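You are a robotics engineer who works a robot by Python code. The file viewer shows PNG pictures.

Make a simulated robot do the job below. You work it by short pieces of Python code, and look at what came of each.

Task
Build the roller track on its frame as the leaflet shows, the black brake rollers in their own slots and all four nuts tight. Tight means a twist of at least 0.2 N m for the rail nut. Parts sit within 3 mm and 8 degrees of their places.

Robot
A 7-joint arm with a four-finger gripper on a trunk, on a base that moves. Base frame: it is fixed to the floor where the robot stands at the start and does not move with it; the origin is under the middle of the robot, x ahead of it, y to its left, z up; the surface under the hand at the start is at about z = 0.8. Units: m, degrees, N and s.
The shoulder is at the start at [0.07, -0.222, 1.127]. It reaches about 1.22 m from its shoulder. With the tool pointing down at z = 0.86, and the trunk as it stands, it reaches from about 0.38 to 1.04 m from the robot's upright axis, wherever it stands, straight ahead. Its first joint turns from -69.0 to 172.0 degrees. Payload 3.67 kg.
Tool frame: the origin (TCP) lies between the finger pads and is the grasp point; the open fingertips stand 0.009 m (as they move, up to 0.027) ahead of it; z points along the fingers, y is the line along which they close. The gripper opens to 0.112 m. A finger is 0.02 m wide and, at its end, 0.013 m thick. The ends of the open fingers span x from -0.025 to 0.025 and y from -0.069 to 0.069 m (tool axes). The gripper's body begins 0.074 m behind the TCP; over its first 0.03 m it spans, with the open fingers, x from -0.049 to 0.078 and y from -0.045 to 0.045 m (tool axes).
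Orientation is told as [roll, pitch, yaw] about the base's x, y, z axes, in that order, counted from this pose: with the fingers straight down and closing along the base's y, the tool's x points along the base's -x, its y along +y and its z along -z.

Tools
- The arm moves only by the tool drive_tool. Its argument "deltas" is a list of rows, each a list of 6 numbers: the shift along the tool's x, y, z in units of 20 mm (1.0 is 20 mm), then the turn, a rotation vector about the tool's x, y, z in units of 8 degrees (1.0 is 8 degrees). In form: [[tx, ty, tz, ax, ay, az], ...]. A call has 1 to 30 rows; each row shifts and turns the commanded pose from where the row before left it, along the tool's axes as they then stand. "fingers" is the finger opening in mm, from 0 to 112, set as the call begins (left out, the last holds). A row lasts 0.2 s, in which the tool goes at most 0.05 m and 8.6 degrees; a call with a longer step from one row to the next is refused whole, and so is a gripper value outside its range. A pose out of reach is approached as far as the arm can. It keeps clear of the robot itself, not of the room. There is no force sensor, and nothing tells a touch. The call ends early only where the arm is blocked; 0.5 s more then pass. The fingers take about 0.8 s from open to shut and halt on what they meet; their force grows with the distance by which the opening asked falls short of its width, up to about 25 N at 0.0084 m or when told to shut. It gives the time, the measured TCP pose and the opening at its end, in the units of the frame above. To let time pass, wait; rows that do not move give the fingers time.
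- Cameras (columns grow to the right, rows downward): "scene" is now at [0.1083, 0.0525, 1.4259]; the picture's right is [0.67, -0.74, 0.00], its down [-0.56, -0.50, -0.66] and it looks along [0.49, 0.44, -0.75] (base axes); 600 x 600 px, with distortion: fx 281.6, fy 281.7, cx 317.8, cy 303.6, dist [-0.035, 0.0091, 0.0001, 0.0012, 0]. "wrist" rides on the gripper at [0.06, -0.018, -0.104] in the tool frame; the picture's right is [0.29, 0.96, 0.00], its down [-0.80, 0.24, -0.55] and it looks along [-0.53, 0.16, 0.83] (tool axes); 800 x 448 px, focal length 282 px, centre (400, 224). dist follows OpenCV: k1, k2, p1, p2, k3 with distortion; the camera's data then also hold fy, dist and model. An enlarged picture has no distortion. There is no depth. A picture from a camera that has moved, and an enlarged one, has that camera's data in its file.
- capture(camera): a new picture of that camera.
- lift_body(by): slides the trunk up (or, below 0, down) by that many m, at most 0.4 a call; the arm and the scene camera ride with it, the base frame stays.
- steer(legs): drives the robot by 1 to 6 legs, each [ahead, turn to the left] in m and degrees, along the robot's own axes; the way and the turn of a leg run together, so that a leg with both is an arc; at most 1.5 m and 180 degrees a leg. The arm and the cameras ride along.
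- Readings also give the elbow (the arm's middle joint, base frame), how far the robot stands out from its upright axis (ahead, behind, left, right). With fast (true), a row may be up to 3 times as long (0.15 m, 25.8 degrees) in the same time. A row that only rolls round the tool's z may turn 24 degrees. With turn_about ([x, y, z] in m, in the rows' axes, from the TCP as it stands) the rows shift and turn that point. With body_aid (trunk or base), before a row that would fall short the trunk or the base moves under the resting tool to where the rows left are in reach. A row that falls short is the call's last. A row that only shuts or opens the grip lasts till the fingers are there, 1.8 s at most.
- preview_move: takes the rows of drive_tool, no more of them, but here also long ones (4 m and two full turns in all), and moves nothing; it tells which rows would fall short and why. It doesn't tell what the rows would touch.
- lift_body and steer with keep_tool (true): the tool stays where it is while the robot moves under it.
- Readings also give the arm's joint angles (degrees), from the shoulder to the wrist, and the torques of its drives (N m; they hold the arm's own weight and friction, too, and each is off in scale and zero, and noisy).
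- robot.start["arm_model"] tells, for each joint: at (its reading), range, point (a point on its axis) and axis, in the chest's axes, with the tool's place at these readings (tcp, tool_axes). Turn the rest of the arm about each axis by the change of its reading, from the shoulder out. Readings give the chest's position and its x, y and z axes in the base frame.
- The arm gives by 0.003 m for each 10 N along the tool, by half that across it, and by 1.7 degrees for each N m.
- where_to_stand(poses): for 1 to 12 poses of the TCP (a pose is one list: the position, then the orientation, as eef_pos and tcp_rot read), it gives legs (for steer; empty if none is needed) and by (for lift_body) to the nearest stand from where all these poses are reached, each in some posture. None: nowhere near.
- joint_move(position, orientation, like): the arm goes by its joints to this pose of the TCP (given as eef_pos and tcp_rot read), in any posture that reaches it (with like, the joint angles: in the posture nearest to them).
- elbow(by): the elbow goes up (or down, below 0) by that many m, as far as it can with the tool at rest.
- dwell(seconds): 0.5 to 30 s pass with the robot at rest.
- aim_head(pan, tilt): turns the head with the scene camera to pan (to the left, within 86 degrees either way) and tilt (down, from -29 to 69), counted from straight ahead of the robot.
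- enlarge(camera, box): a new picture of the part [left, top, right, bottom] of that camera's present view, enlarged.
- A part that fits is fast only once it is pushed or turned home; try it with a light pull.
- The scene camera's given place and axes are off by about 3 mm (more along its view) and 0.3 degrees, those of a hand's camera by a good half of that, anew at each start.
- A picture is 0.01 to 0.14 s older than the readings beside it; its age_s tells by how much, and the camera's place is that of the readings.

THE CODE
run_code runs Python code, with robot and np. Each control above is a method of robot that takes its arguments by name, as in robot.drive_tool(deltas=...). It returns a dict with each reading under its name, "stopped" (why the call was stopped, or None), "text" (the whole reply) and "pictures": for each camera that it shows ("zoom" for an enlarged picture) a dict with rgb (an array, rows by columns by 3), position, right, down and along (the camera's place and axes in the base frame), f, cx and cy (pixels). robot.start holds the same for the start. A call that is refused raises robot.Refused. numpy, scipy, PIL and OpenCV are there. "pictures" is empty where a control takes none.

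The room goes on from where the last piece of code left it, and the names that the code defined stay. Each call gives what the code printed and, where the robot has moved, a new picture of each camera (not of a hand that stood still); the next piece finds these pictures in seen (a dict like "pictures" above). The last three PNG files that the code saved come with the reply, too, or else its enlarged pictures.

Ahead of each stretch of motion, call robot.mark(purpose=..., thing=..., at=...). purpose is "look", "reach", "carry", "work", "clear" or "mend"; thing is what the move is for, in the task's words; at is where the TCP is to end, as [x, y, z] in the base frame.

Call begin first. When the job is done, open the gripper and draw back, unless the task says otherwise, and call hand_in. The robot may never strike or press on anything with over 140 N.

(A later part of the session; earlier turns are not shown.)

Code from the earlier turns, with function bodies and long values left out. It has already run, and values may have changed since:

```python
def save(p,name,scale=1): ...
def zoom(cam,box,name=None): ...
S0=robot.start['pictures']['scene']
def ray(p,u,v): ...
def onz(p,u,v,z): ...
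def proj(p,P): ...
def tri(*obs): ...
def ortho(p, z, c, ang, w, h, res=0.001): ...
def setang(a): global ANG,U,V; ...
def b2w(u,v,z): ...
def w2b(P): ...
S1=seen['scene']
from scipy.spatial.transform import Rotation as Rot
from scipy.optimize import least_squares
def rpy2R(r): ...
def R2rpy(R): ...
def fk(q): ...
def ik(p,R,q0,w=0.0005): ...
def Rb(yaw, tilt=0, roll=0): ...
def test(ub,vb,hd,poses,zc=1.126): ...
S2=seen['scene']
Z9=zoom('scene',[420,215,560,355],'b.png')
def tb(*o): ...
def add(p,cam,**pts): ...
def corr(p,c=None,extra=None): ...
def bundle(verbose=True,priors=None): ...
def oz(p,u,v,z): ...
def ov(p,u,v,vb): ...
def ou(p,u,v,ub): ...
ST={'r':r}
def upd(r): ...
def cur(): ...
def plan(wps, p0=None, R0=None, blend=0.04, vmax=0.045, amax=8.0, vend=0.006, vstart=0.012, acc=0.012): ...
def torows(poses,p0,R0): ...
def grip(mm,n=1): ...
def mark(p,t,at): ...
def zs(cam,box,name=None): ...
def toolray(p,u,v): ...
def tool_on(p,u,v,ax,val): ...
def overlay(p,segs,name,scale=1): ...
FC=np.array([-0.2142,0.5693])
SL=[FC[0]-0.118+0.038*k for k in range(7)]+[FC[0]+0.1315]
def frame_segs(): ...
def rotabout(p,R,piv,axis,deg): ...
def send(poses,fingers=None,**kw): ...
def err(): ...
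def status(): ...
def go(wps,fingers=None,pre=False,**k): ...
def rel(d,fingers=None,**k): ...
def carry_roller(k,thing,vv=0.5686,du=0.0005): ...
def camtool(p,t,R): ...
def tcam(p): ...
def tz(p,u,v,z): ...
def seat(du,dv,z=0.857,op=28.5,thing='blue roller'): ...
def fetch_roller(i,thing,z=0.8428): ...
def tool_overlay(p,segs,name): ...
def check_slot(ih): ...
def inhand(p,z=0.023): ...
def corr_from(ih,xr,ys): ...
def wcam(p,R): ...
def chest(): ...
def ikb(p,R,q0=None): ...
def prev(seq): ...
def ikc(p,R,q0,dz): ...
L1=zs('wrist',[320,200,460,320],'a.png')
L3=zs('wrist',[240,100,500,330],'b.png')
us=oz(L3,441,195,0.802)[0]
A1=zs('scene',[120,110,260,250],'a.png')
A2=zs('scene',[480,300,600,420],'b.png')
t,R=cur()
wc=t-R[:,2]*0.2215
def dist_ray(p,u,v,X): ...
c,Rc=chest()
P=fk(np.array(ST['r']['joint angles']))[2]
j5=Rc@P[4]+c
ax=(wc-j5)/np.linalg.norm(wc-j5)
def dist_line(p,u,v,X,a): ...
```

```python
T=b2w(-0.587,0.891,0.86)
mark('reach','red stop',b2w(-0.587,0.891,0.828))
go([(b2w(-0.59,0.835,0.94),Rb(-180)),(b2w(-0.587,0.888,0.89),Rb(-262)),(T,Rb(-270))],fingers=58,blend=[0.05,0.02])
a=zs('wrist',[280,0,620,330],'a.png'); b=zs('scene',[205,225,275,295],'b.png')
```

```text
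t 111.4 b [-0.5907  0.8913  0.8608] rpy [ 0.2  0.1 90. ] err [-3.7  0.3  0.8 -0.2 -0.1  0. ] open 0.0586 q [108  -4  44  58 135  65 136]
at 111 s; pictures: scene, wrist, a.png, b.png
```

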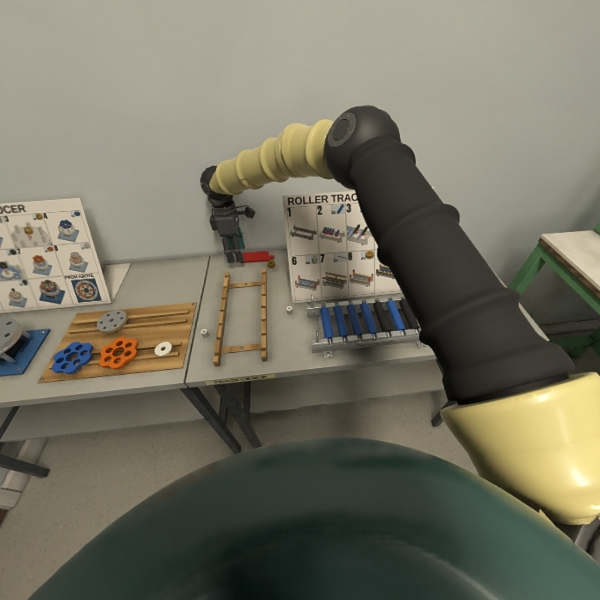

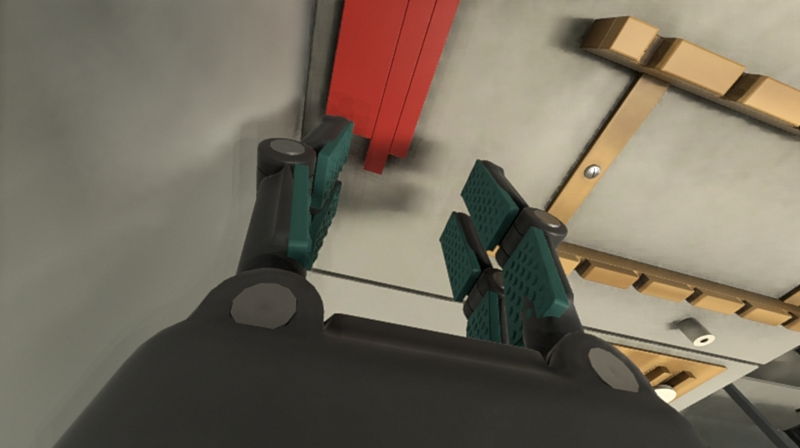

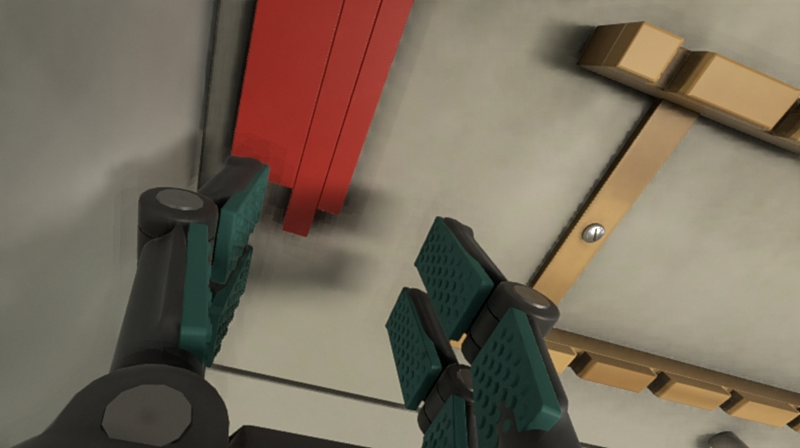

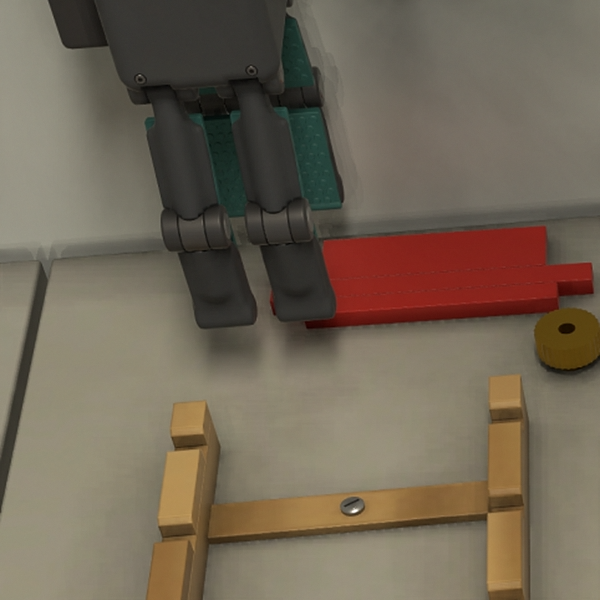

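```python
X1=a; X1s=b
X2=zs('scene',[232,240,286,280],'a.png')
X3=zs('wrist',[290,0,500,190],'b.png')
print(ST['r']['text'])
```

```text
clock: 111.4
eef_pos: [0.6013, 0.8842, 0.8608]
tcp_rot: [0.2, 0.1, 112.3]
opening: 0.0586
joint angles: [108.2, -4.1, 43.6, 57.6, 135.0, 64.9, 135.7]
joint torques: [52.95, 4.69, 10.37, -9.0, 0.07, -0.12, -0.12]
elbow: [0.4135, 0.4768, 1.2627]
joints allow a turn about the tool's z of: [50.0, -310.0]
trunk travel left (down, up): [-0.575, 0.265]
robot x, y, heading: [-0.1731, 0.3837, 24.9]
stands out: [0.978, 0.28, 0.3, 0.3]
chest position: [-0.1709, 0.3841, 1.1264]
chest axes: [[0.9068, 0.4216, -0.0005], [-0.4216, 0.9068, -0.0001], [0.0004, 0.0003, 1.0]]
head pan, tilt: [-10.0, 48.0]
at 111 s; pictures: a.png, b.png
```

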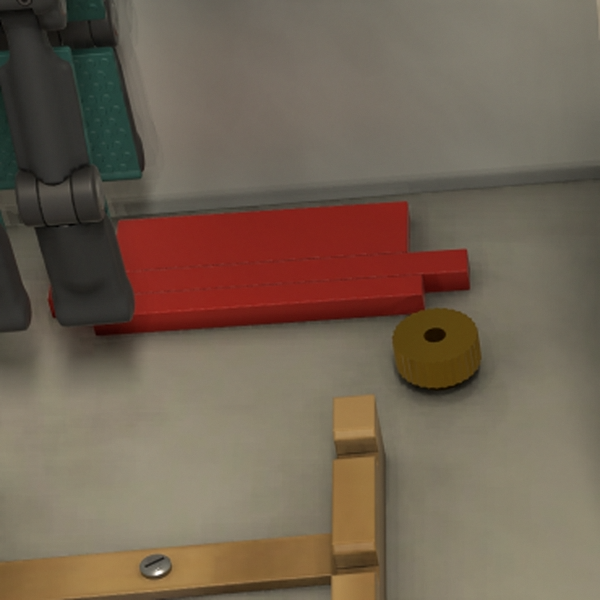

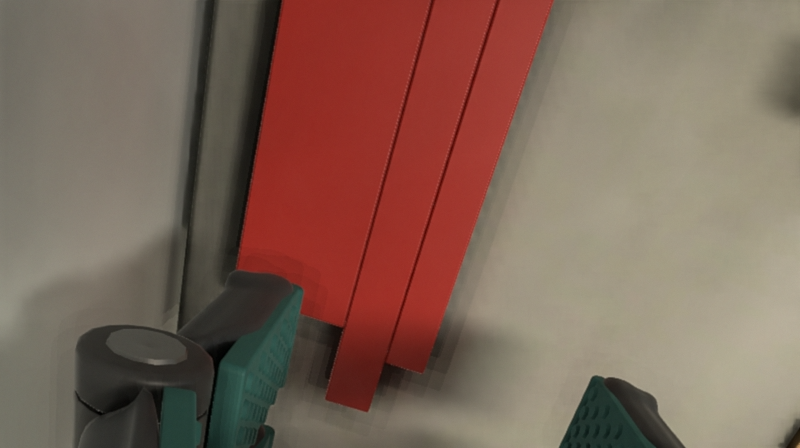

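```python
for n,q in dict(UR=(408,202),tabRfar=(467,250),tabRnear=(469,269),BR=(423,295),BL=(95,317),U_mid=(120,220)).items(): print(n,oz(X2,*q,0.8078))
print('nut',oz(X2,435,334,0.816))
for n,q in dict(tabLfar=(327,401),tabLnear=(369,412),BL=(425,373),Bmid=(553,0),Umid=(280,0),U2=(237,268)).items(): print(n,oz(X3,*q,0.8078),tz(X3,*q,0.8608-0.8078))
print('table edge',oz(X3,213,0,0.8),oz(X3,182,300,0.8),tz(X3,213,0,0.0608),tz(X3,182,300,0.0608))
```

```text
UR [-0.4858  0.9355  0.8078]
tabRfar [-0.4674  0.9084  0.8078]
tabRnear [-0.467   0.8988  0.8078]
BR [-0.4815  0.8878  0.8078]
BL [-0.5825  0.8898  0.8078]
U_mid [-0.5773  0.9377  0.8078]
nut [-0.4772  0.8584  0.816 ]
tabLfar [-0.5968  0.9126  0.8078] [-0.0089 -0.0204  0.053 ]
tabLnear [-0.5966  0.9018  0.8078] [-0.0087 -0.0095  0.053 ]
BL [-0.5827  0.8912  0.8078] [0.0053 0.001  0.053 ]
Bmid [-0.5071  0.8902  0.8078] [0.0811 0.0022 0.053 ]
Umid [-0.5219  0.9388  0.8078] [ 0.0663 -0.0465  0.053 ]
U2 [-0.5716  0.9392  0.8078] [ 0.0165 -0.047   0.053 ]
table edge [-0.5254  0.9527  0.8   ] [-0.585   0.9522  0.8   ] [ 0.0629 -0.0605  0.0608] [ 0.003  -0.0601  0.0608]
at 111 s; pictures: none, as the robot has not moved
```

```python
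Rt=Rb(-270,0,5); print(w2b(Rt[:,2]))
T=b2w(-0.6087,0.906,0.8022)-Rt[:,2]*0.0267
mark('reach','red stop',T)
go([(T+[0,0,0.022],Rt),(T+[0,0,0.012],Rt)],fingers=21,blend=0.005)
a=zs('wrist',[300,60,520,260],'a.png'); b=zs('scene',[215,235,275,295],'b.png')
```

```text
[-0.      0.0872 -0.9962]
t 112.7 b [-0.6094  0.9024  0.8393] rpy [-5.2  0.4 90.1] err [-0.7 -1.2 -1.5  0.2 -0.4  0.1] open 0.0216 q [107  -7  41  56 133  60 138]
at 113 s; pictures: scene, wrist, a.png, b.png
```

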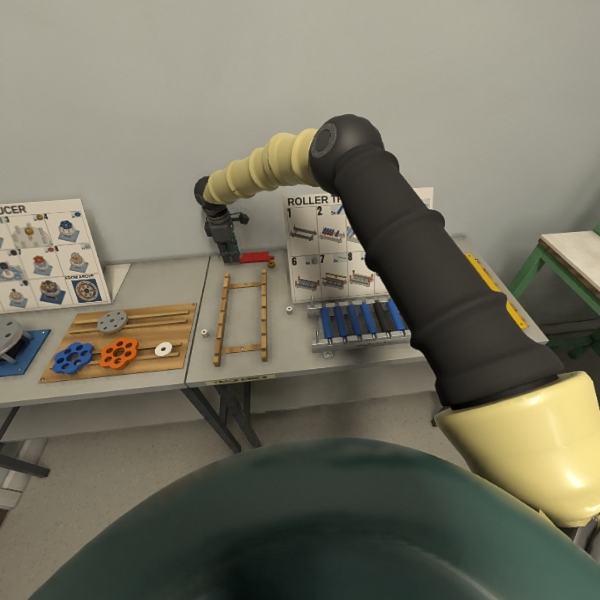

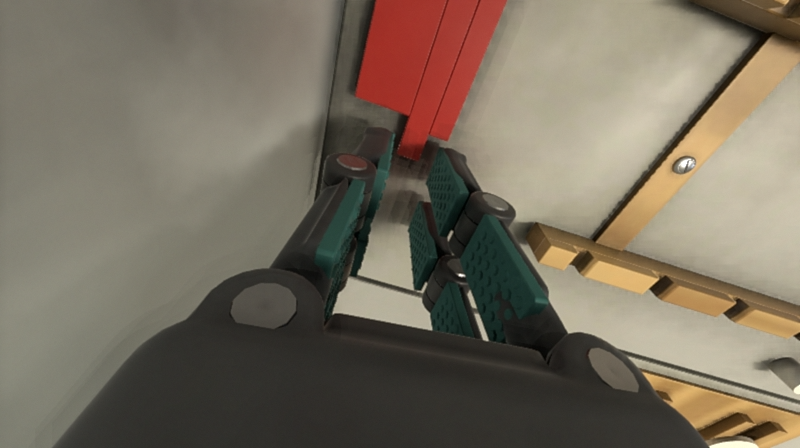

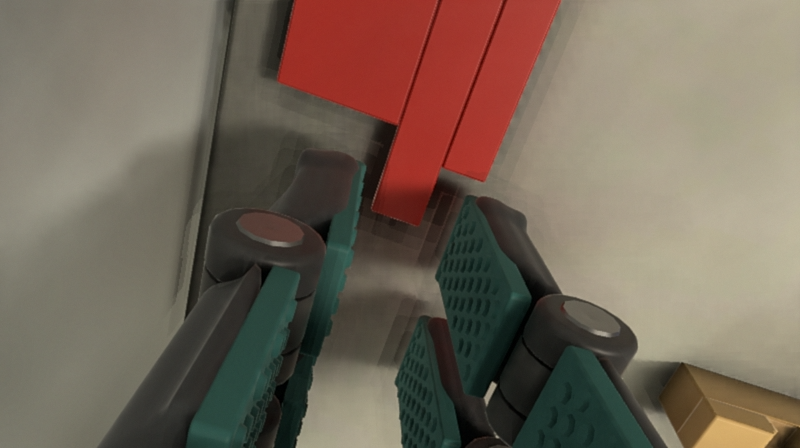

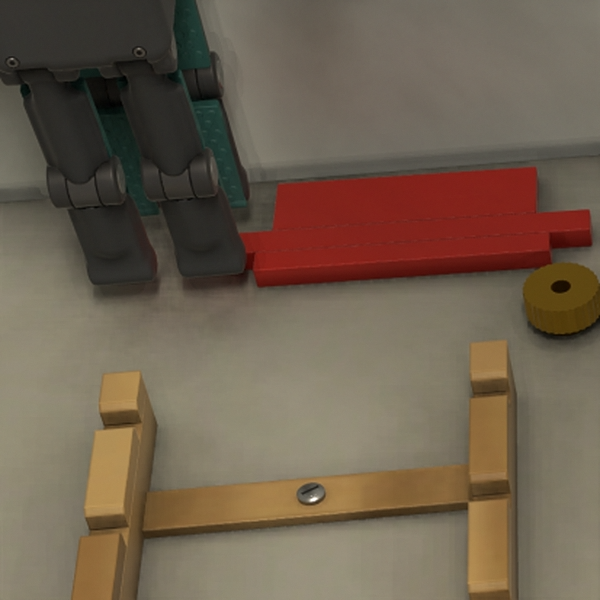

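```python
def tplane(p,u,v,zw,pose=None):
    t,R=p['tcp'] if pose is None else pose
    o,d=ray(tcam(p),u,v); ow=t+R@o; dw=R@d; s=(zw-ow[2])/dw[2]; return (o+s*d).round(4)
for n,q in dict(tabfar=(372,208),tabnear=(420,226),BL=(485,181),UL=(277,82)).items(): print(n,tplane(a,*q,0.8078))
print('finger corners',tool_on(a,364,162,0,0.025),tool_on(a,468,196,0,0.025),[ (lambda o,d:(o+d*(0.025-o[0])/d[0]).round(4))(*ray(tcam(a),*q)) for q in [(364,162),(468,196)]])
print('scene tips',[oz(b,*q,0.8135) for q in [(90,282),(155,280),(180,277),(244,274)]],'far tip',ov(b,250,207,0.917))
```

```text
tabfar [ 0.014  -0.0063  0.0323]
tabnear [0.0135 0.0051 0.0313]
BL [0.0273 0.0151 0.0305]
UL [ 0.0328 -0.0321  0.0348]
finger corners [ 0.025  -0.0132  0.0221] [0.025  0.0086 0.0206] [array([ 0.025 , -0.0112,  0.0256]), array([0.025 , 0.0113, 0.024 ])]
scene tips [array([-0.637 ,  0.8839,  0.8135]), array([-0.6151,  0.8822,  0.8135]), array([-0.6067,  0.8827,  0.8135]), array([-0.5851,  0.8815,  0.8135])] far tip [-0.585   0.917   0.8145]
at 113 s; pictures: none, as the robot has not moved
```

```python
rel((0,0.0003,-0.0118),vend=0.004,vstart=0.006)
grip(4)
p0,R0=ST['chain']
mark('carry','red stop',p0+b2w(-0.032,-0.026,0.0005))
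if 0.007<ST['r']['opening']<0.013:
    rel((-0.032,-0.026,0.0005),vmax=0.015,vstart=0.006)
a=zs('wrist',[300,0,560,260],'a.png'); b=zs('scene',[205,235,285,295],'b.png')
```

```text
t 113.7 b [-0.6089  0.9026  0.8286] rpy [-5.2  0.4 90.1] err [-0.2 -1.4 -0.4  0.2 -0.4  0.1] open 0.0212 q [106  -7  41  56 133  59 138] 
t 114.5 b [-0.6088  0.9025  0.8282] rpy [-5.2  0.3 90.1] err [-0.1 -1.5 -0.8  0.2 -0.3  0.1] open 0.012 q [106  -7  41  56 133  59 138] 
t 116.0 b [-0.6414  0.8766  0.8302] rpy [-5.2  0.3 90.1] err [-0.7 -1.3  0.7  0.2 -0.3  0.1] open 0.012 q [108  -9  41  58 133  58 142]
at 116 s; pictures: scene, wrist, a.png, b.png
```

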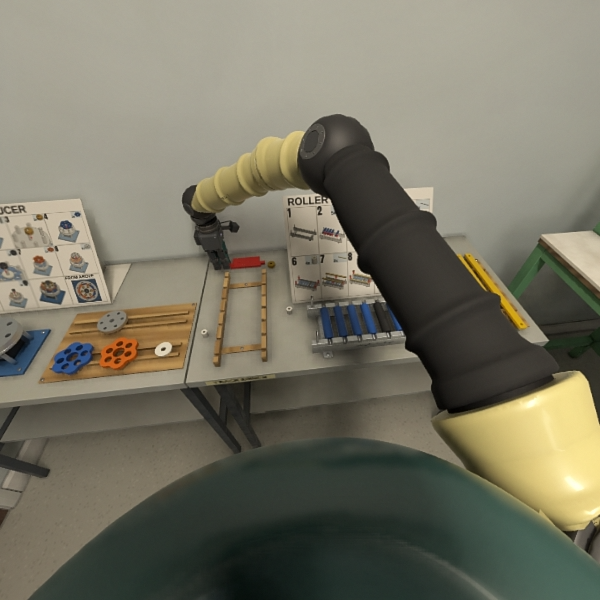

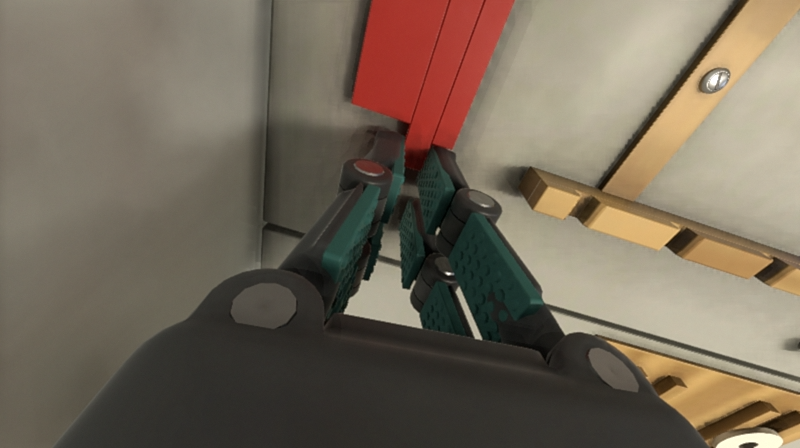

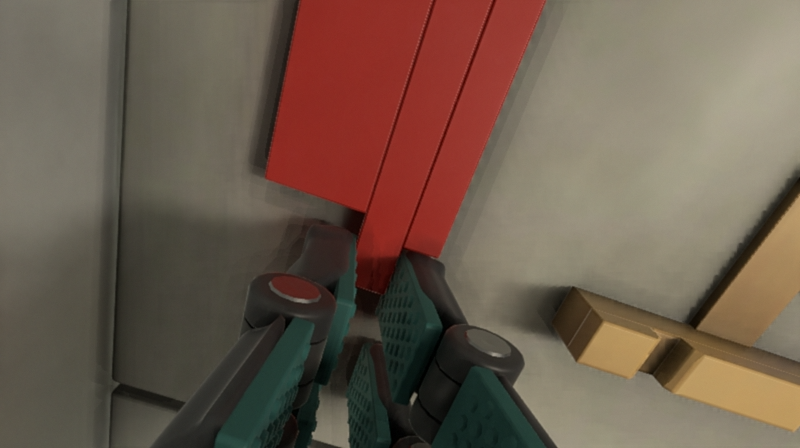

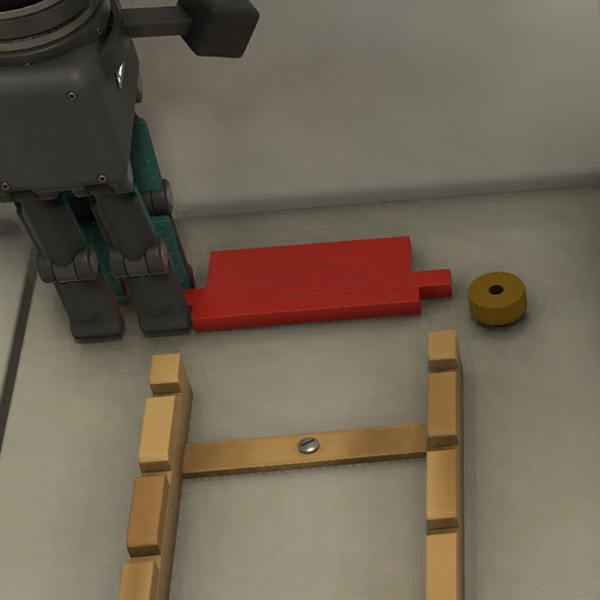

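```python
mark('reach','red stop',b2w(-0.5637,0.8885,0.828))
grip(59)
p0,R0=ST['chain']
T=b2w(-0.5637,0.8885,0.840)
go([(p0+b2w(0.004,0.004,0.018),Rb(-270,0,3)),(T+[0,0,0.006],Rb(-270)),(T,Rb(-270))],blend=[0.01,0.004],vmax=0.03)
a=zs('wrist',[280,0,620,330],'a.png'); b=zs('scene',[205,235,285,295],'b.png')
```

```text
t 116.9 b [-0.6413  0.8766  0.8301] rpy [-5.   0.1 90.2] err [-0.6 -1.4  0.6  0.  -0.1  0.1] open 0.0588 q [108  -9  42  58 133  58 142] 
t 118.5 b [-0.5642  0.8882  0.8394] rpy [-0.2  0.3 90. ] err [-0.5 -0.3 -0.6  0.2 -0.3 -0. ] open 0.0588 q [108  -2  42  61 135  62 136]
at 118 s; pictures: scene, wrist, a.png, b.png
```

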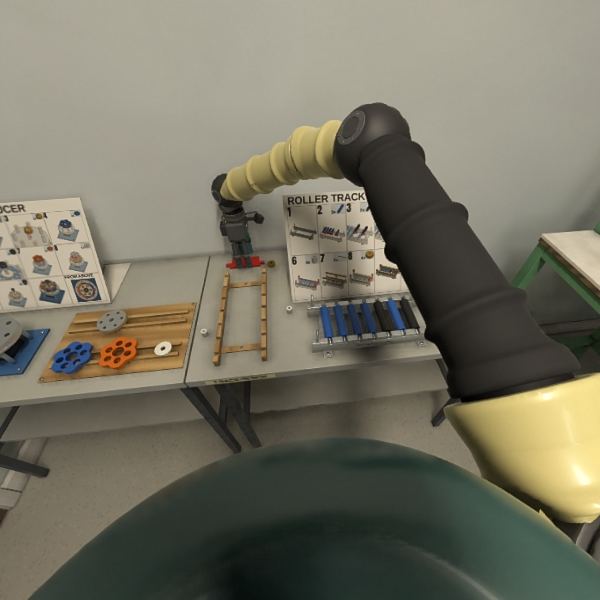

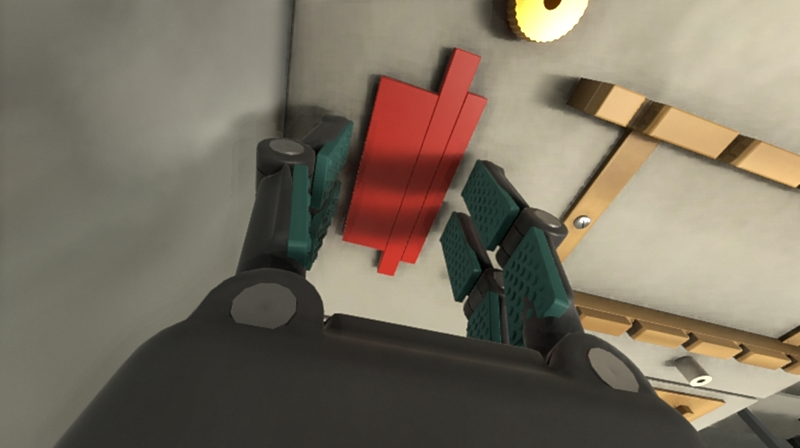

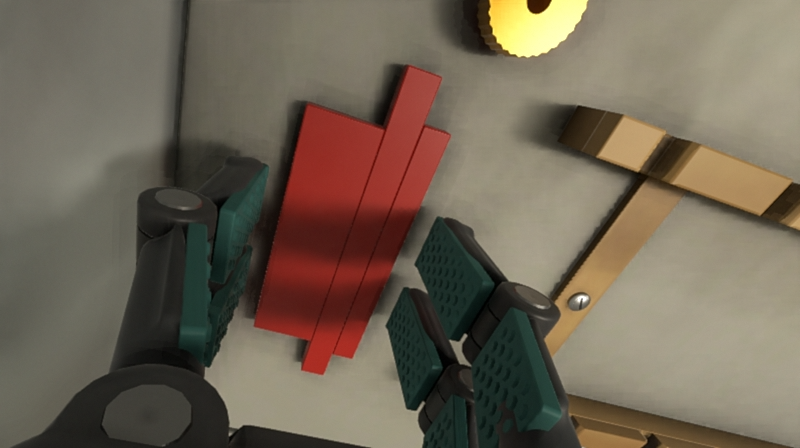

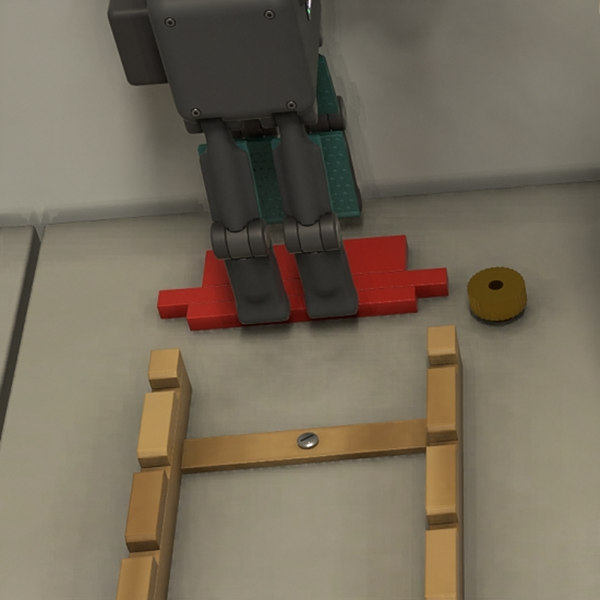

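```python
pts=dict(tRf=(408,65),tRn=(442,77),BR=(451,135),UR=(307,102),UL=(254,326),BL=(353,359),tLf=(302,370),tLn=(324,375))
for zt in (0.030,0.032,0.034): print(zt,{n:tz(a,*q,zt)[:2].round(4).tolist() for n,q in pts.items()})
o,d=ray(tcam(a),268,166); print((o+d*(0.025-o[0])/d[0])); o,d=ray(tcam(a),438,217); print((o+d*(0.025-o[0])/d[0]))
print(tz(a,438,217,0.025),tz(a,415,262,0.025),tz(a,403,289,0.025),tz(a,386,323,0.025))
```

```text
0.03 {'tRf': [0.0635, 0.0037], 'tRn': [0.0636, 0.0148], 'BR': [0.0496, 0.0248], 'UR': [0.0453, -0.0226], 'UL': [-0.0459, -0.0226], 'BL': [-0.0514, 0.025], 'tLf': [-0.065, 0.004], 'tLn': [-0.0651, 0.0149]}
0.032 {'tRf': [0.0635, 0.0041], 'tRn': [0.0637, 0.0153], 'BR': [0.0495, 0.0254], 'UR': [0.045, -0.0227], 'UL': [-0.0475, -0.0227], 'BL': [-0.0531, 0.0256], 'tLf': [-0.0669, 0.0043], 'tLn': [-0.067, 0.0154]}
0.034 {'tRf': [0.0636, 0.0044], 'tRn': [0.0637, 0.0158], 'BR': [0.0493, 0.0261], 'UR': [0.0448, -0.0227], 'UL': [-0.049, -0.0227], 'BL': [-0.0547, 0.0263], 'tLf': [-0.0688, 0.0047], 'tLn': [-0.0688, 0.0159]}
[ 0.025  -0.0297  0.0217]
[0.025  0.03   0.0226]
[0.0243 0.0309 0.025 ] [0.0056 0.0303 0.025 ] [-0.0068  0.0306  0.025 ] [-0.0243  0.0303  0.025 ]
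at 118 s; pictures: none, as the robot has not moved
```

```python
rel((-0.0008,-0.0010,-0.0112),vend=0.004,vstart=0.006)
grip(41)
a=zs('wrist',[280,0,620,330],'a.png'); b=zs('scene',[215,240,275,285],'b.png')
```

```text
t 120.0 b [-0.5639  0.8885  0.8299] rpy [-0.2  0.3 90. ] err [ 0.6  1.   1.1  0.2 -0.3 -0. ] open 0.0588 q [108  -3  41  61 135  61 136] 
t 120.9 b [-0.5637  0.8878  0.8298] rpy [-0.2  0.3 90. ] err [ 0.8  0.3  1.   0.2 -0.3 -0. ] open 0.0479 q [108  -3  41  61 135  61 136]
at 121 s; pictures: scene, wrist, a.png, b.png
```

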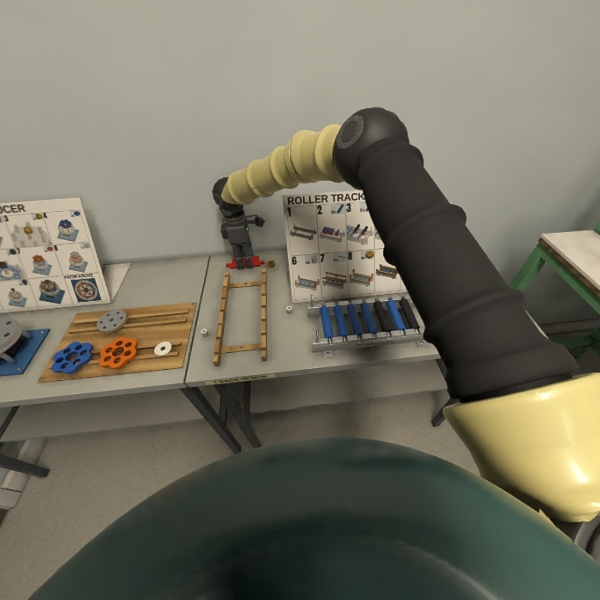

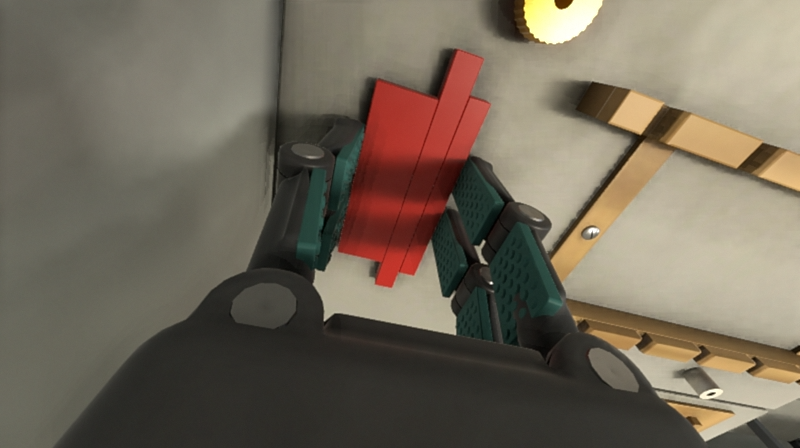

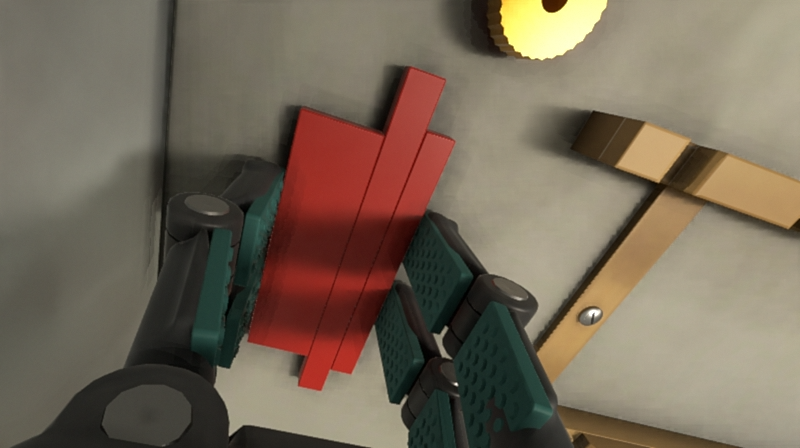

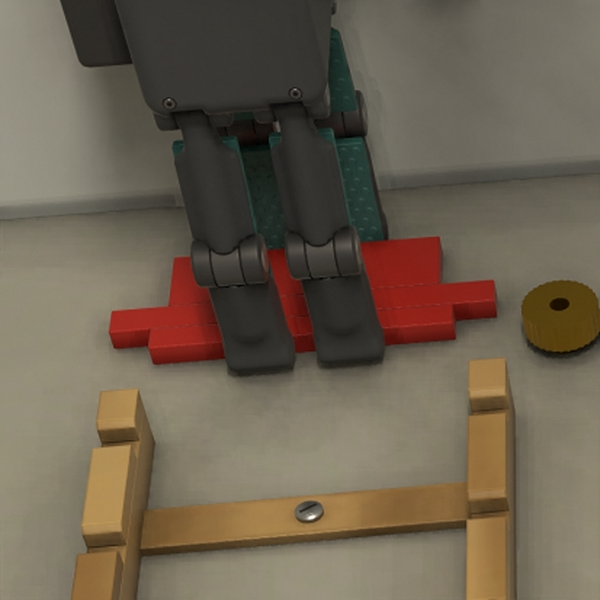

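```python
GR=a
pts=dict(tRf=(409,66),tRn=(446,79),BR=(455,141),UR=(302,107),UL=(248,342),BL=(351,375),tLf=(298,385),tLn=(321,390))
for zt in (0.019,0.020,0.021): print(zt,{n:tz(a,*q,zt)[:2].round(4).tolist() for n,q in pts.items()})
Rs=Rb(-180,0,74)
TAB=np.array([0.0,0.0085,0.024])   # tab centre in the tool frame
def stop_pose(z,ro=74,du=0,dv=0):
    R=Rb(-180,0,ro); return b2w(SL[7]+du,FC[1]-0.0005+dv,z)-R@TAB,R
for z in (0.875,0.835):
    p,R=stop_pose(z); print(w2b(p),'body corner',w2b(p+R@[0,0.045,-0.074]),w2b(p+R@[0,0.045,-0.1]),'tip',w2b(p+R@[0,0.037,0.024]),'knuckle',w2b(p+R@[0,0.0455,-0.03]))
p0,R0=ST['chain']
wps=[(p0+[0,0,0.07],R0),(b2w(-0.56,0.66,0.96),Rb(-245)),(b2w(-0.32,0.569,0.97),Rb(-190,0,10)),(b2w(-0.10,0.569,0.95),Rb(-180,0,58)),stop_pose(0.905,71),stop_pose(0.875),stop_pose(0.835)]
go(wps,pre=True)
```

```text
0.019 {'tRf': [0.0631, 0.0022], 'tRn': [0.0632, 0.0133], 'BR': [0.0493, 0.0231], 'UR': [0.0448, -0.0234], 'UL': [-0.0461, -0.0232], 'BL': [-0.0514, 0.0236], 'tLf': [-0.0642, 0.0027], 'tLn': [-0.0642, 0.0135]}
0.02 {'tRf': [0.0631, 0.0024], 'tRn': [0.0633, 0.0136], 'BR': [0.0492, 0.0235], 'UR': [0.0447, -0.0234], 'UL': [-0.047, -0.0232], 'BL': [-0.0523, 0.0239], 'tLf': [-0.0652, 0.0029], 'tLn': [-0.0652, 0.0137]}
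0.021 {'tRf': [0.0631, 0.0026], 'tRn': [0.0633, 0.0138], 'BR': [0.0491, 0.0238], 'UR': [0.0446, -0.0234], 'UL': [-0.0478, -0.0232], 'BL': [-0.0532, 0.0242], 'tLf': [-0.0662, 0.003], 'tLn': [-0.0662, 0.014]}
[-0.0605  0.5688  0.8898] body corner [0.0231 0.5688 0.8669] [0.0481 0.5688 0.8741] tip [-0.0733  0.5688  0.8476] knuckle [-0.0191  0.5688  0.8543]
[-0.0605  0.5688  0.8498] body corner [0.0231 0.5688 0.8269] [0.0481 0.5688 0.8341] tip [-0.0733  0.5688  0.8076] knuckle [-0.0191  0.5688  0.8143]
27 every row is in reach
at 121 s; pictures: scene, wrist
```

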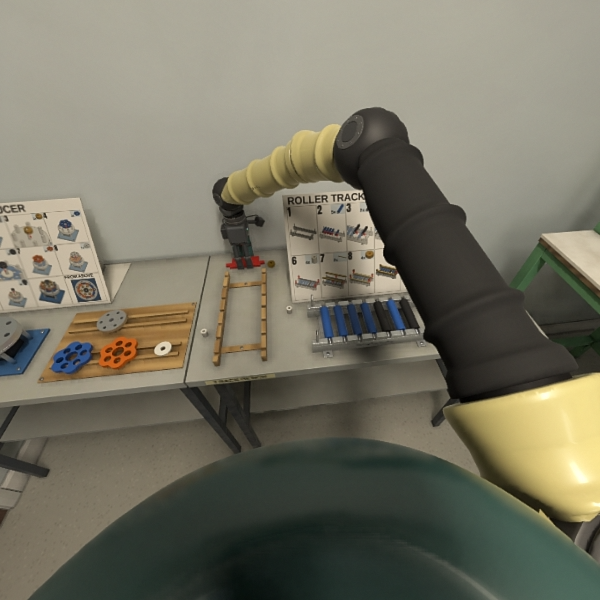

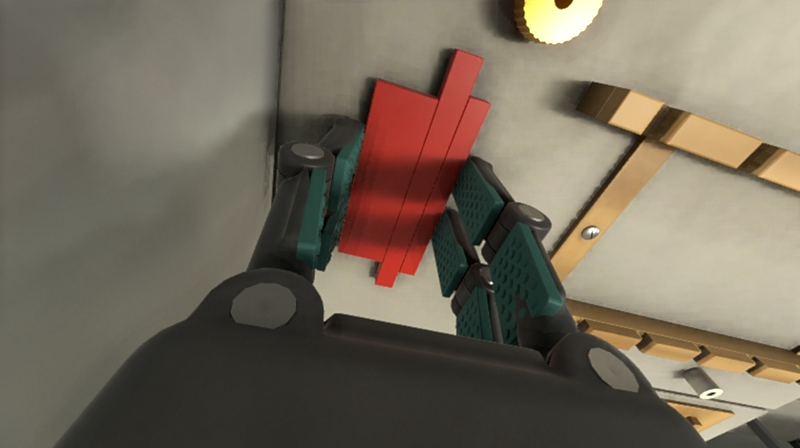

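```python
TAB=np.array([-0.0012,0.008,0.024])
p0,R0=ST['chain']
mark('carry','red stop',stop_pose(0.835)[0])
wps=[(p0+[0,0,0.07],R0),(b2w(-0.56,0.66,0.96),Rb(-245)),(b2w(-0.32,0.569,0.97),Rb(-190,0,10)),(b2w(-0.10,0.569,0.95),Rb(-180,0,58)),stop_pose(0.905,71),stop_pose(0.868)]
go(wps,blend=[0.03,0.08,0.08,0.04,0.015])
a=zs('wrist',[280,0,620,330],'a.png'); b=zs('scene',[385,265,485,365],'b.png')
```

```text
t 127.9 b [-0.0605  0.5726  0.8842] rpy [ -73.8   -0.2 -179.8] err [-0.1  2.6  1.9 -0.2 -0.2  0.2] open 0.0479 q [ 98  87  61 109 165  61 -13]
at 128 s; pictures: scene, wrist, a.png, b.png
```

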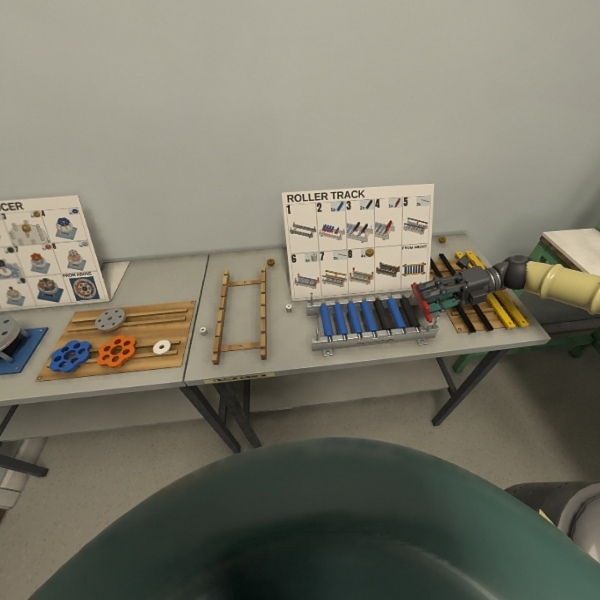

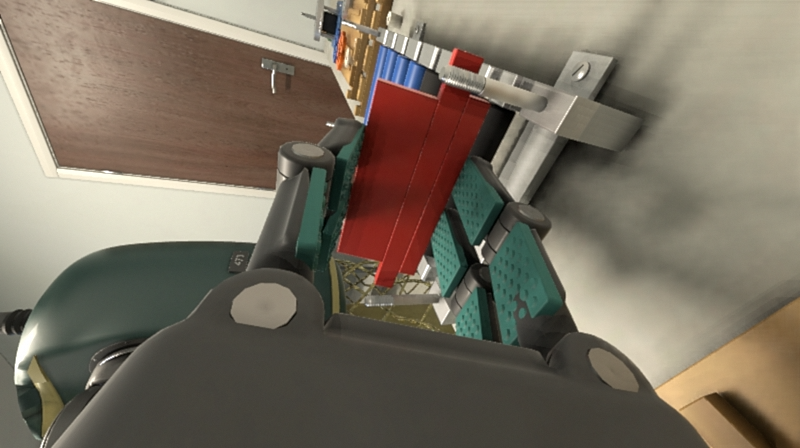

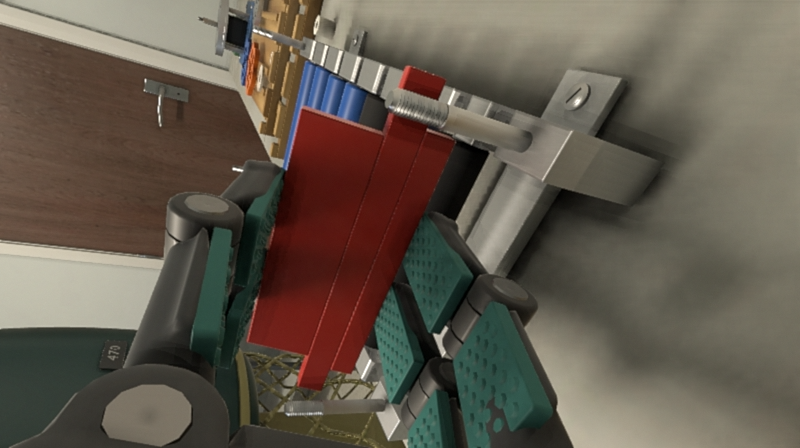

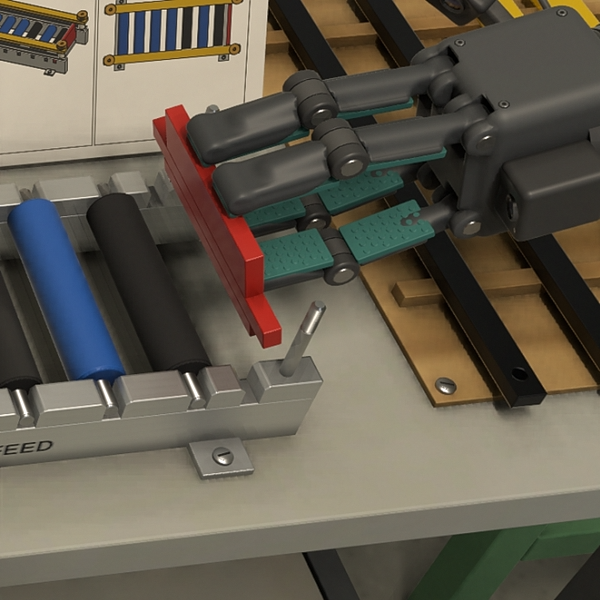

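```python
P1=zs('wrist',[425,30,645,165],'a.png'); P2=zs('wrist',[350,240,480,330],'b.png'); P3=zs('scene',[400,300,450,350],'c.png')
```

```text
at 128 s; pictures: a.png, b.png, c.png
```

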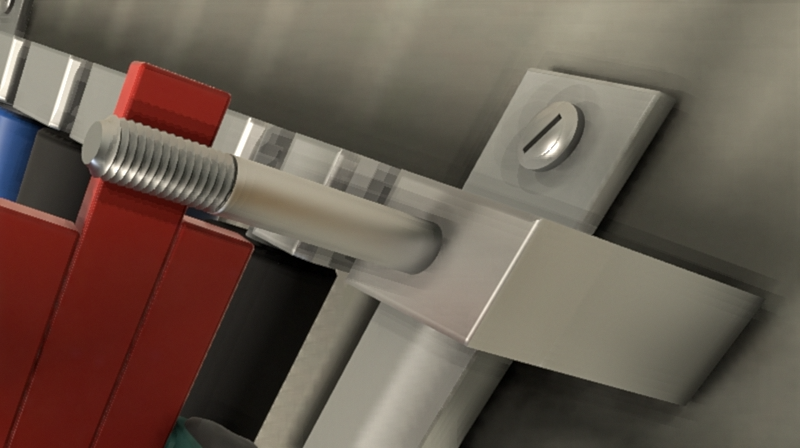

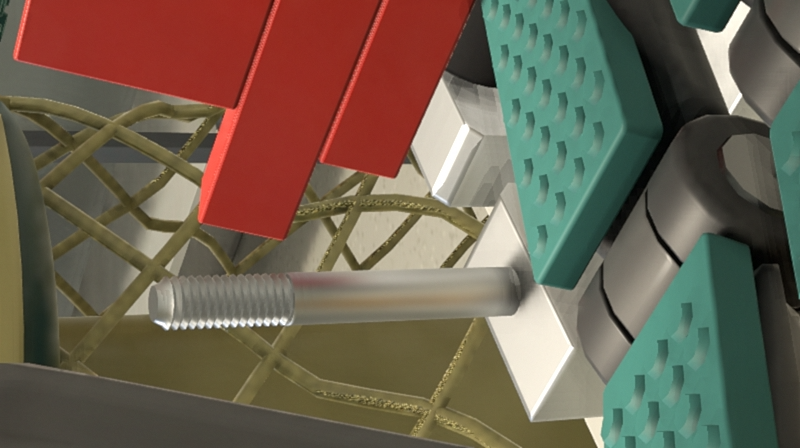

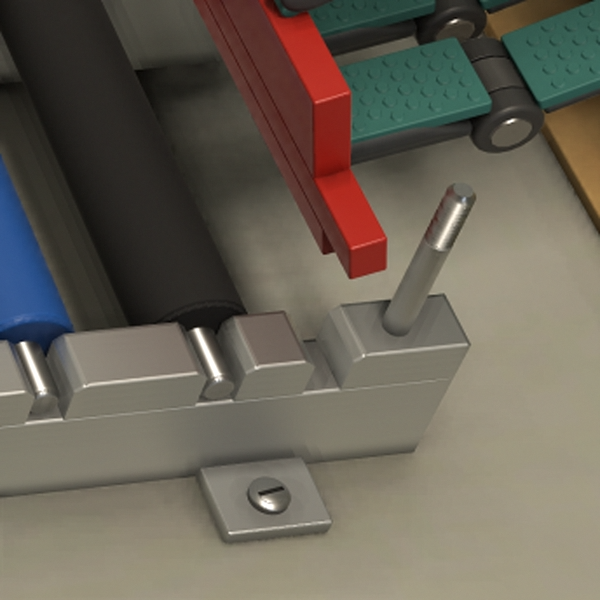

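```python
def pnp(obs,R,p0,free_rot=False):
    def f(x):
        Rr=Rot.from_rotvec(np.radians(x[3:6])).as_matrix()@R; r=[]
        for p,u,v,X in obs:
            Xt=Rr.T@(b2w(*X)-(p0+x[:3]/1000)); r+=list((proj(tcam(p),Xt)[0]-[u,v])/2)
        return np.r_[r,x[3:6]/(0.3 if free_rot else 0.05)]
    s=least_squares(f,np.zeros(6)); return p0+s.x[:3]/1000,Rot.from_rotvec(np.radians(s.x[3:6])).as_matrix()@R,s.fun*2,s.x
uS=FC[0]+0.15; vN=0.5100; vF=0.6280; ZT=0.8385
obs=[(P1,92,144,(uS,vF,0.8855)),(P1,420,246,(uS,vF,ZT)),(P1,540,219,(uS+.015,vF+.007,ZT)),(P1,467,342,(uS+.015,vF-.007,ZT)),(P1,763,297,(uS+.015,vF+.007,0.8)),(P1,681,405,(uS+.015,vF-.007,0.8)),
(P2,157,302,(uS,vN,0.8855)),(P2,510,291,(uS,vN,ZT)),(P2,532,421,(uS+.015,vN-.007,ZT)),(P2,572,347,(uS+.015,vN+.007,ZT))]
for fr in (False,True):
    p,R,res,x=pnp(obs,cur()[1],cur()[0],fr); print(w2b(p),x.round(2),res.round(1))
    print('tab centre',w2b(p+R@TAB),'body ends',w2b(p+R@[0.0492,0.0235,0.024]),w2b(p+R@[-0.0523,0.0235,0.024]))
print('chain',w2b(ST['chain'][0]),'slot',SL[7])
# near tab end face from head camera
print(ov(P3,369,258,0.5075),ov(P3,385,236,0.5075),ov(P3,350,279,0.5075))
print('stud',ov(P3,461,191,vN),ov(P3,397,326,vN),'slot floor',ov(P3,303,393,0.503),ov(P3,340,389,0.503),'top',ov(P3,469,345,0.503))
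```

```text
[-0.0593  0.5732  0.8841] [ 0.96 -0.86 -0.1  -0.04  0.03 -0.07] [-6.4 -3.7 -0.9  2.7  6.5  1.6  2.9  6.2 -2.2  2.3 -0.6  1.5 -8.7 -7.  -0.1 -5.9  2.7  1.3  7.   1.4 -1.5  1.4 -2.8]
tab centre [-0.0801  0.5719  0.8697] body ends [-0.0759  0.6222  0.8546] [-0.0757  0.5207  0.8551]
[-0.0593  0.5732  0.8842] [ 0.92 -0.85 -0.01 -0.13 -0.03 -0.28] [-6.1 -3.9 -1.7  2.3  5.6  0.7  2.5  5.2 -4.1  1.2 -1.8  0.4 -7.7 -5.2  0.8 -4.8  4.1  2.5  8.4  2.1 -0.9 -0.2 -1.9]
tab centre [-0.0801  0.572   0.8698] body ends [-0.0757  0.6223  0.8547] [-0.0759  0.5208  0.8551]
chain [-0.0603  0.57    0.8823] slot -0.0812
[-0.0793  0.5075  0.8694] [-0.0781  0.5075  0.8766] [-0.0814  0.5075  0.8626]
stud [-0.0637  0.51    0.8861] [-0.0627  0.51    0.8399] slot floor [-0.0833  0.503   0.8284] [-0.075   0.503   0.8285] top [-0.0495  0.503   0.8401]
at 128 s; pictures: none, as the robot has not moved
```

```python
rel((-0.0012,-0.0025,-0.012),vend=0.003,vstart=0.005,acc=0.003)
P1=zs('wrist',[425,30,645,165],'a.png'); P2=zs('wrist',[330,240,460,330],'b.png'); P3=zs('scene',[400,300,450,350],'c.png')
```

```text
t 129.0 b [-0.0599  0.5692  0.8712] rpy [ -73.9   -0.2 -179.8] err [ 1.6  1.7  0.9 -0.2 -0.1  0.2] open 0.0479 q [ 98  88  61 109 165  61 -14]
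at 129 s; pictures: scene, wrist, a.png, b.png, c.png
```

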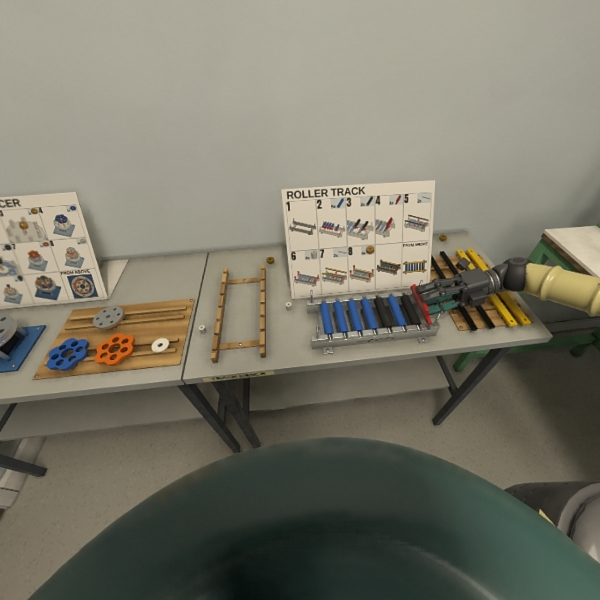

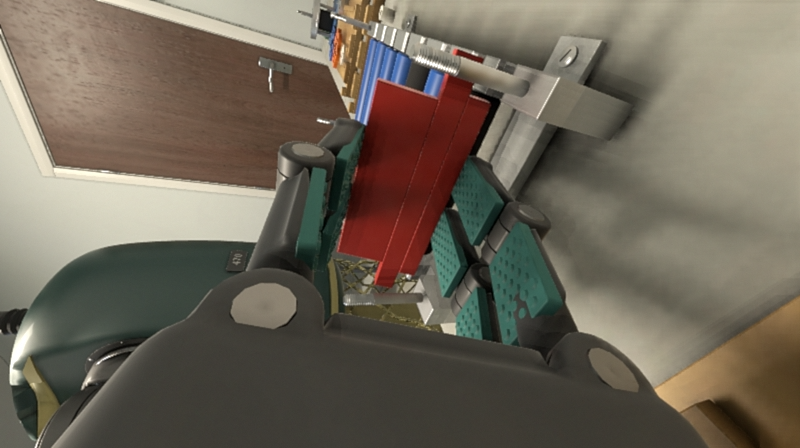

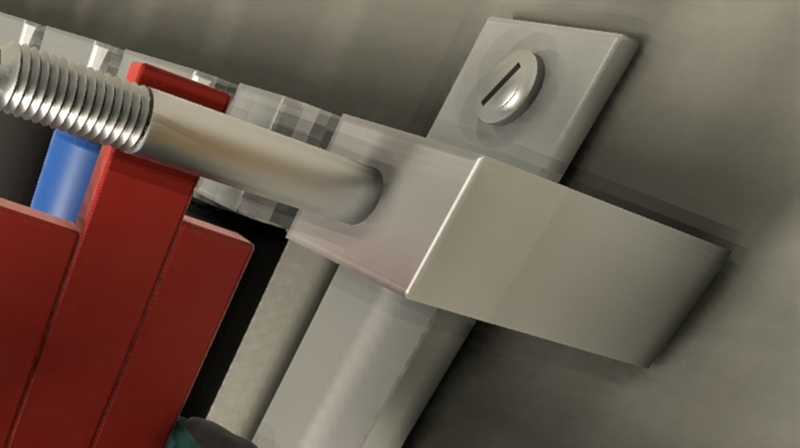

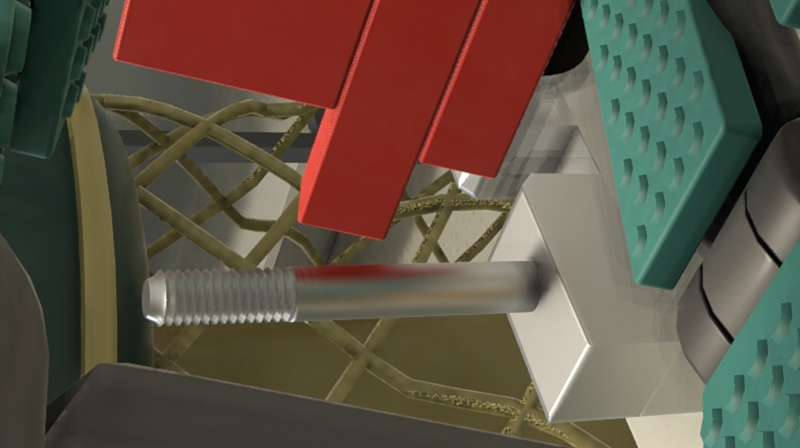

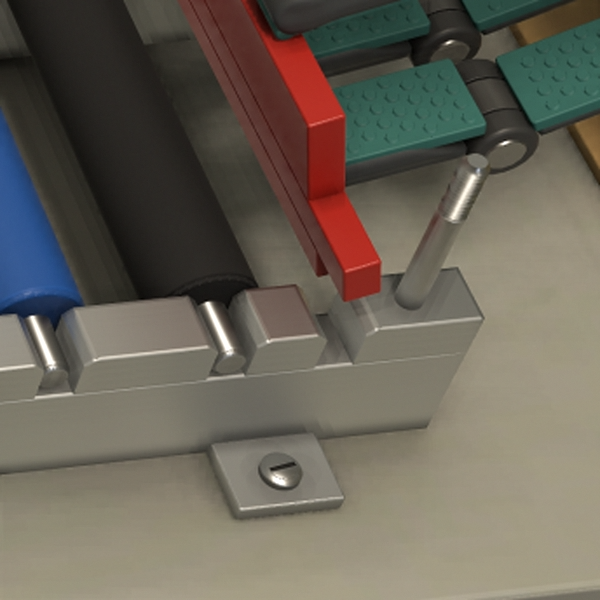

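```python
obs=[(P1,362,194,(uS,vF,ZT)),(P1,482,157,(uS+.015,vF+.007,ZT)),(P1,406,294,(uS+.015,vF-.007,ZT)),(P1,727,251,(uS+.015,vF+.007,0.8)),(P1,649,367,(uS+.015,vF-.007,0.8)),
(P2,149,297,(uS,vN,0.886)),(P2,531,286,(uS,vN,ZT)),(P2,550,421,(uS+.015,vN-.007,ZT)),(P2,589,345,(uS+.015,vN+.007,ZT))]
for fr in (False,True):
    p,R,res,x=pnp(obs,cur()[1],cur()[0],fr); print(w2b(p),x.round(2),res.round(1))
    print('tab centre',w2b(p+R@TAB),'body ends',w2b(p+R@[0.0492,0.0235,0.024]),w2b(p+R@[-0.0523,0.0235,0.024]))
print(ov(P3,362,282,0.505),'stud',ov(P3,478,162,vN),ov(P3,409,301,vN),'slot floor',ov(P3,316,367,0.503),ov(P3,353,364,0.503),ST['r']['chest position'])
```

```text
[-0.0608  0.57    0.8712] [ 0.45  1.09 -0.04 -0.04  0.09 -0.07] [ -2.    2.4   6.2   0.2   4.1   5.7   0.4  -0.6  -5.4   1.3 -12.9  -7.4  -0.4  -5.9   2.6   2.8   6.2   1.2  -1.5   3.6  -2.9]
tab centre [-0.0816  0.5687  0.8568] body ends [-0.0774  0.619   0.8417] [-0.0772  0.5175  0.8422]
[-0.0608  0.5702  0.8711] [ 0.62  1.16 -0.12  0.02  0.41 -0.1 ] [ -4.1   2.1   3.5  -0.6   1.9   5.4   0.6  -2.5  -5.    0.1 -11.2  -6.    1.5  -4.8   4.6   3.8   7.7   2.2   0.2   2.7  -0.7]
tab centre [-0.0817  0.5688  0.8568] body ends [-0.0775  0.6191  0.8414] [-0.0774  0.5176  0.8424]
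[-0.0801  0.505   0.8552] stud [-0.0629  0.51    0.8859] [-0.0626  0.51    0.8393] slot floor [-0.083   0.503   0.8285] [-0.0745  0.503   0.8281] [-0.1697, 0.3821, 1.1097]
at 129 s; pictures: none, as the robot has not moved
```

```python
p0,R0=ST['chain']
go([(p0+b2w(0.0002,0.0009,-0.002),R0),(p0+b2w(0.0002,0.0009,-0.0195),R0)],vend=0.003,vstart=0.003,acc=0.002,vmax=0.005,blend=0.001)
P1=zs('wrist',[380,30,600,165],'a.png'); P2=zs('wrist',[300,230,460,330],'b.png'); P3=zs('scene',[400,280,480,360],'c.png')
```

```text
t 130.2 b [-0.0599  0.569   0.8565] rpy [-74.   -0.  179.8] err [ 1.4  0.6  5.7 -0.   0.  -0.2] open 0.0479 q [ 91  87  67 109 165  61 -15]
at 130 s; pictures: scene, wrist, a.png, b.png, c.png
```

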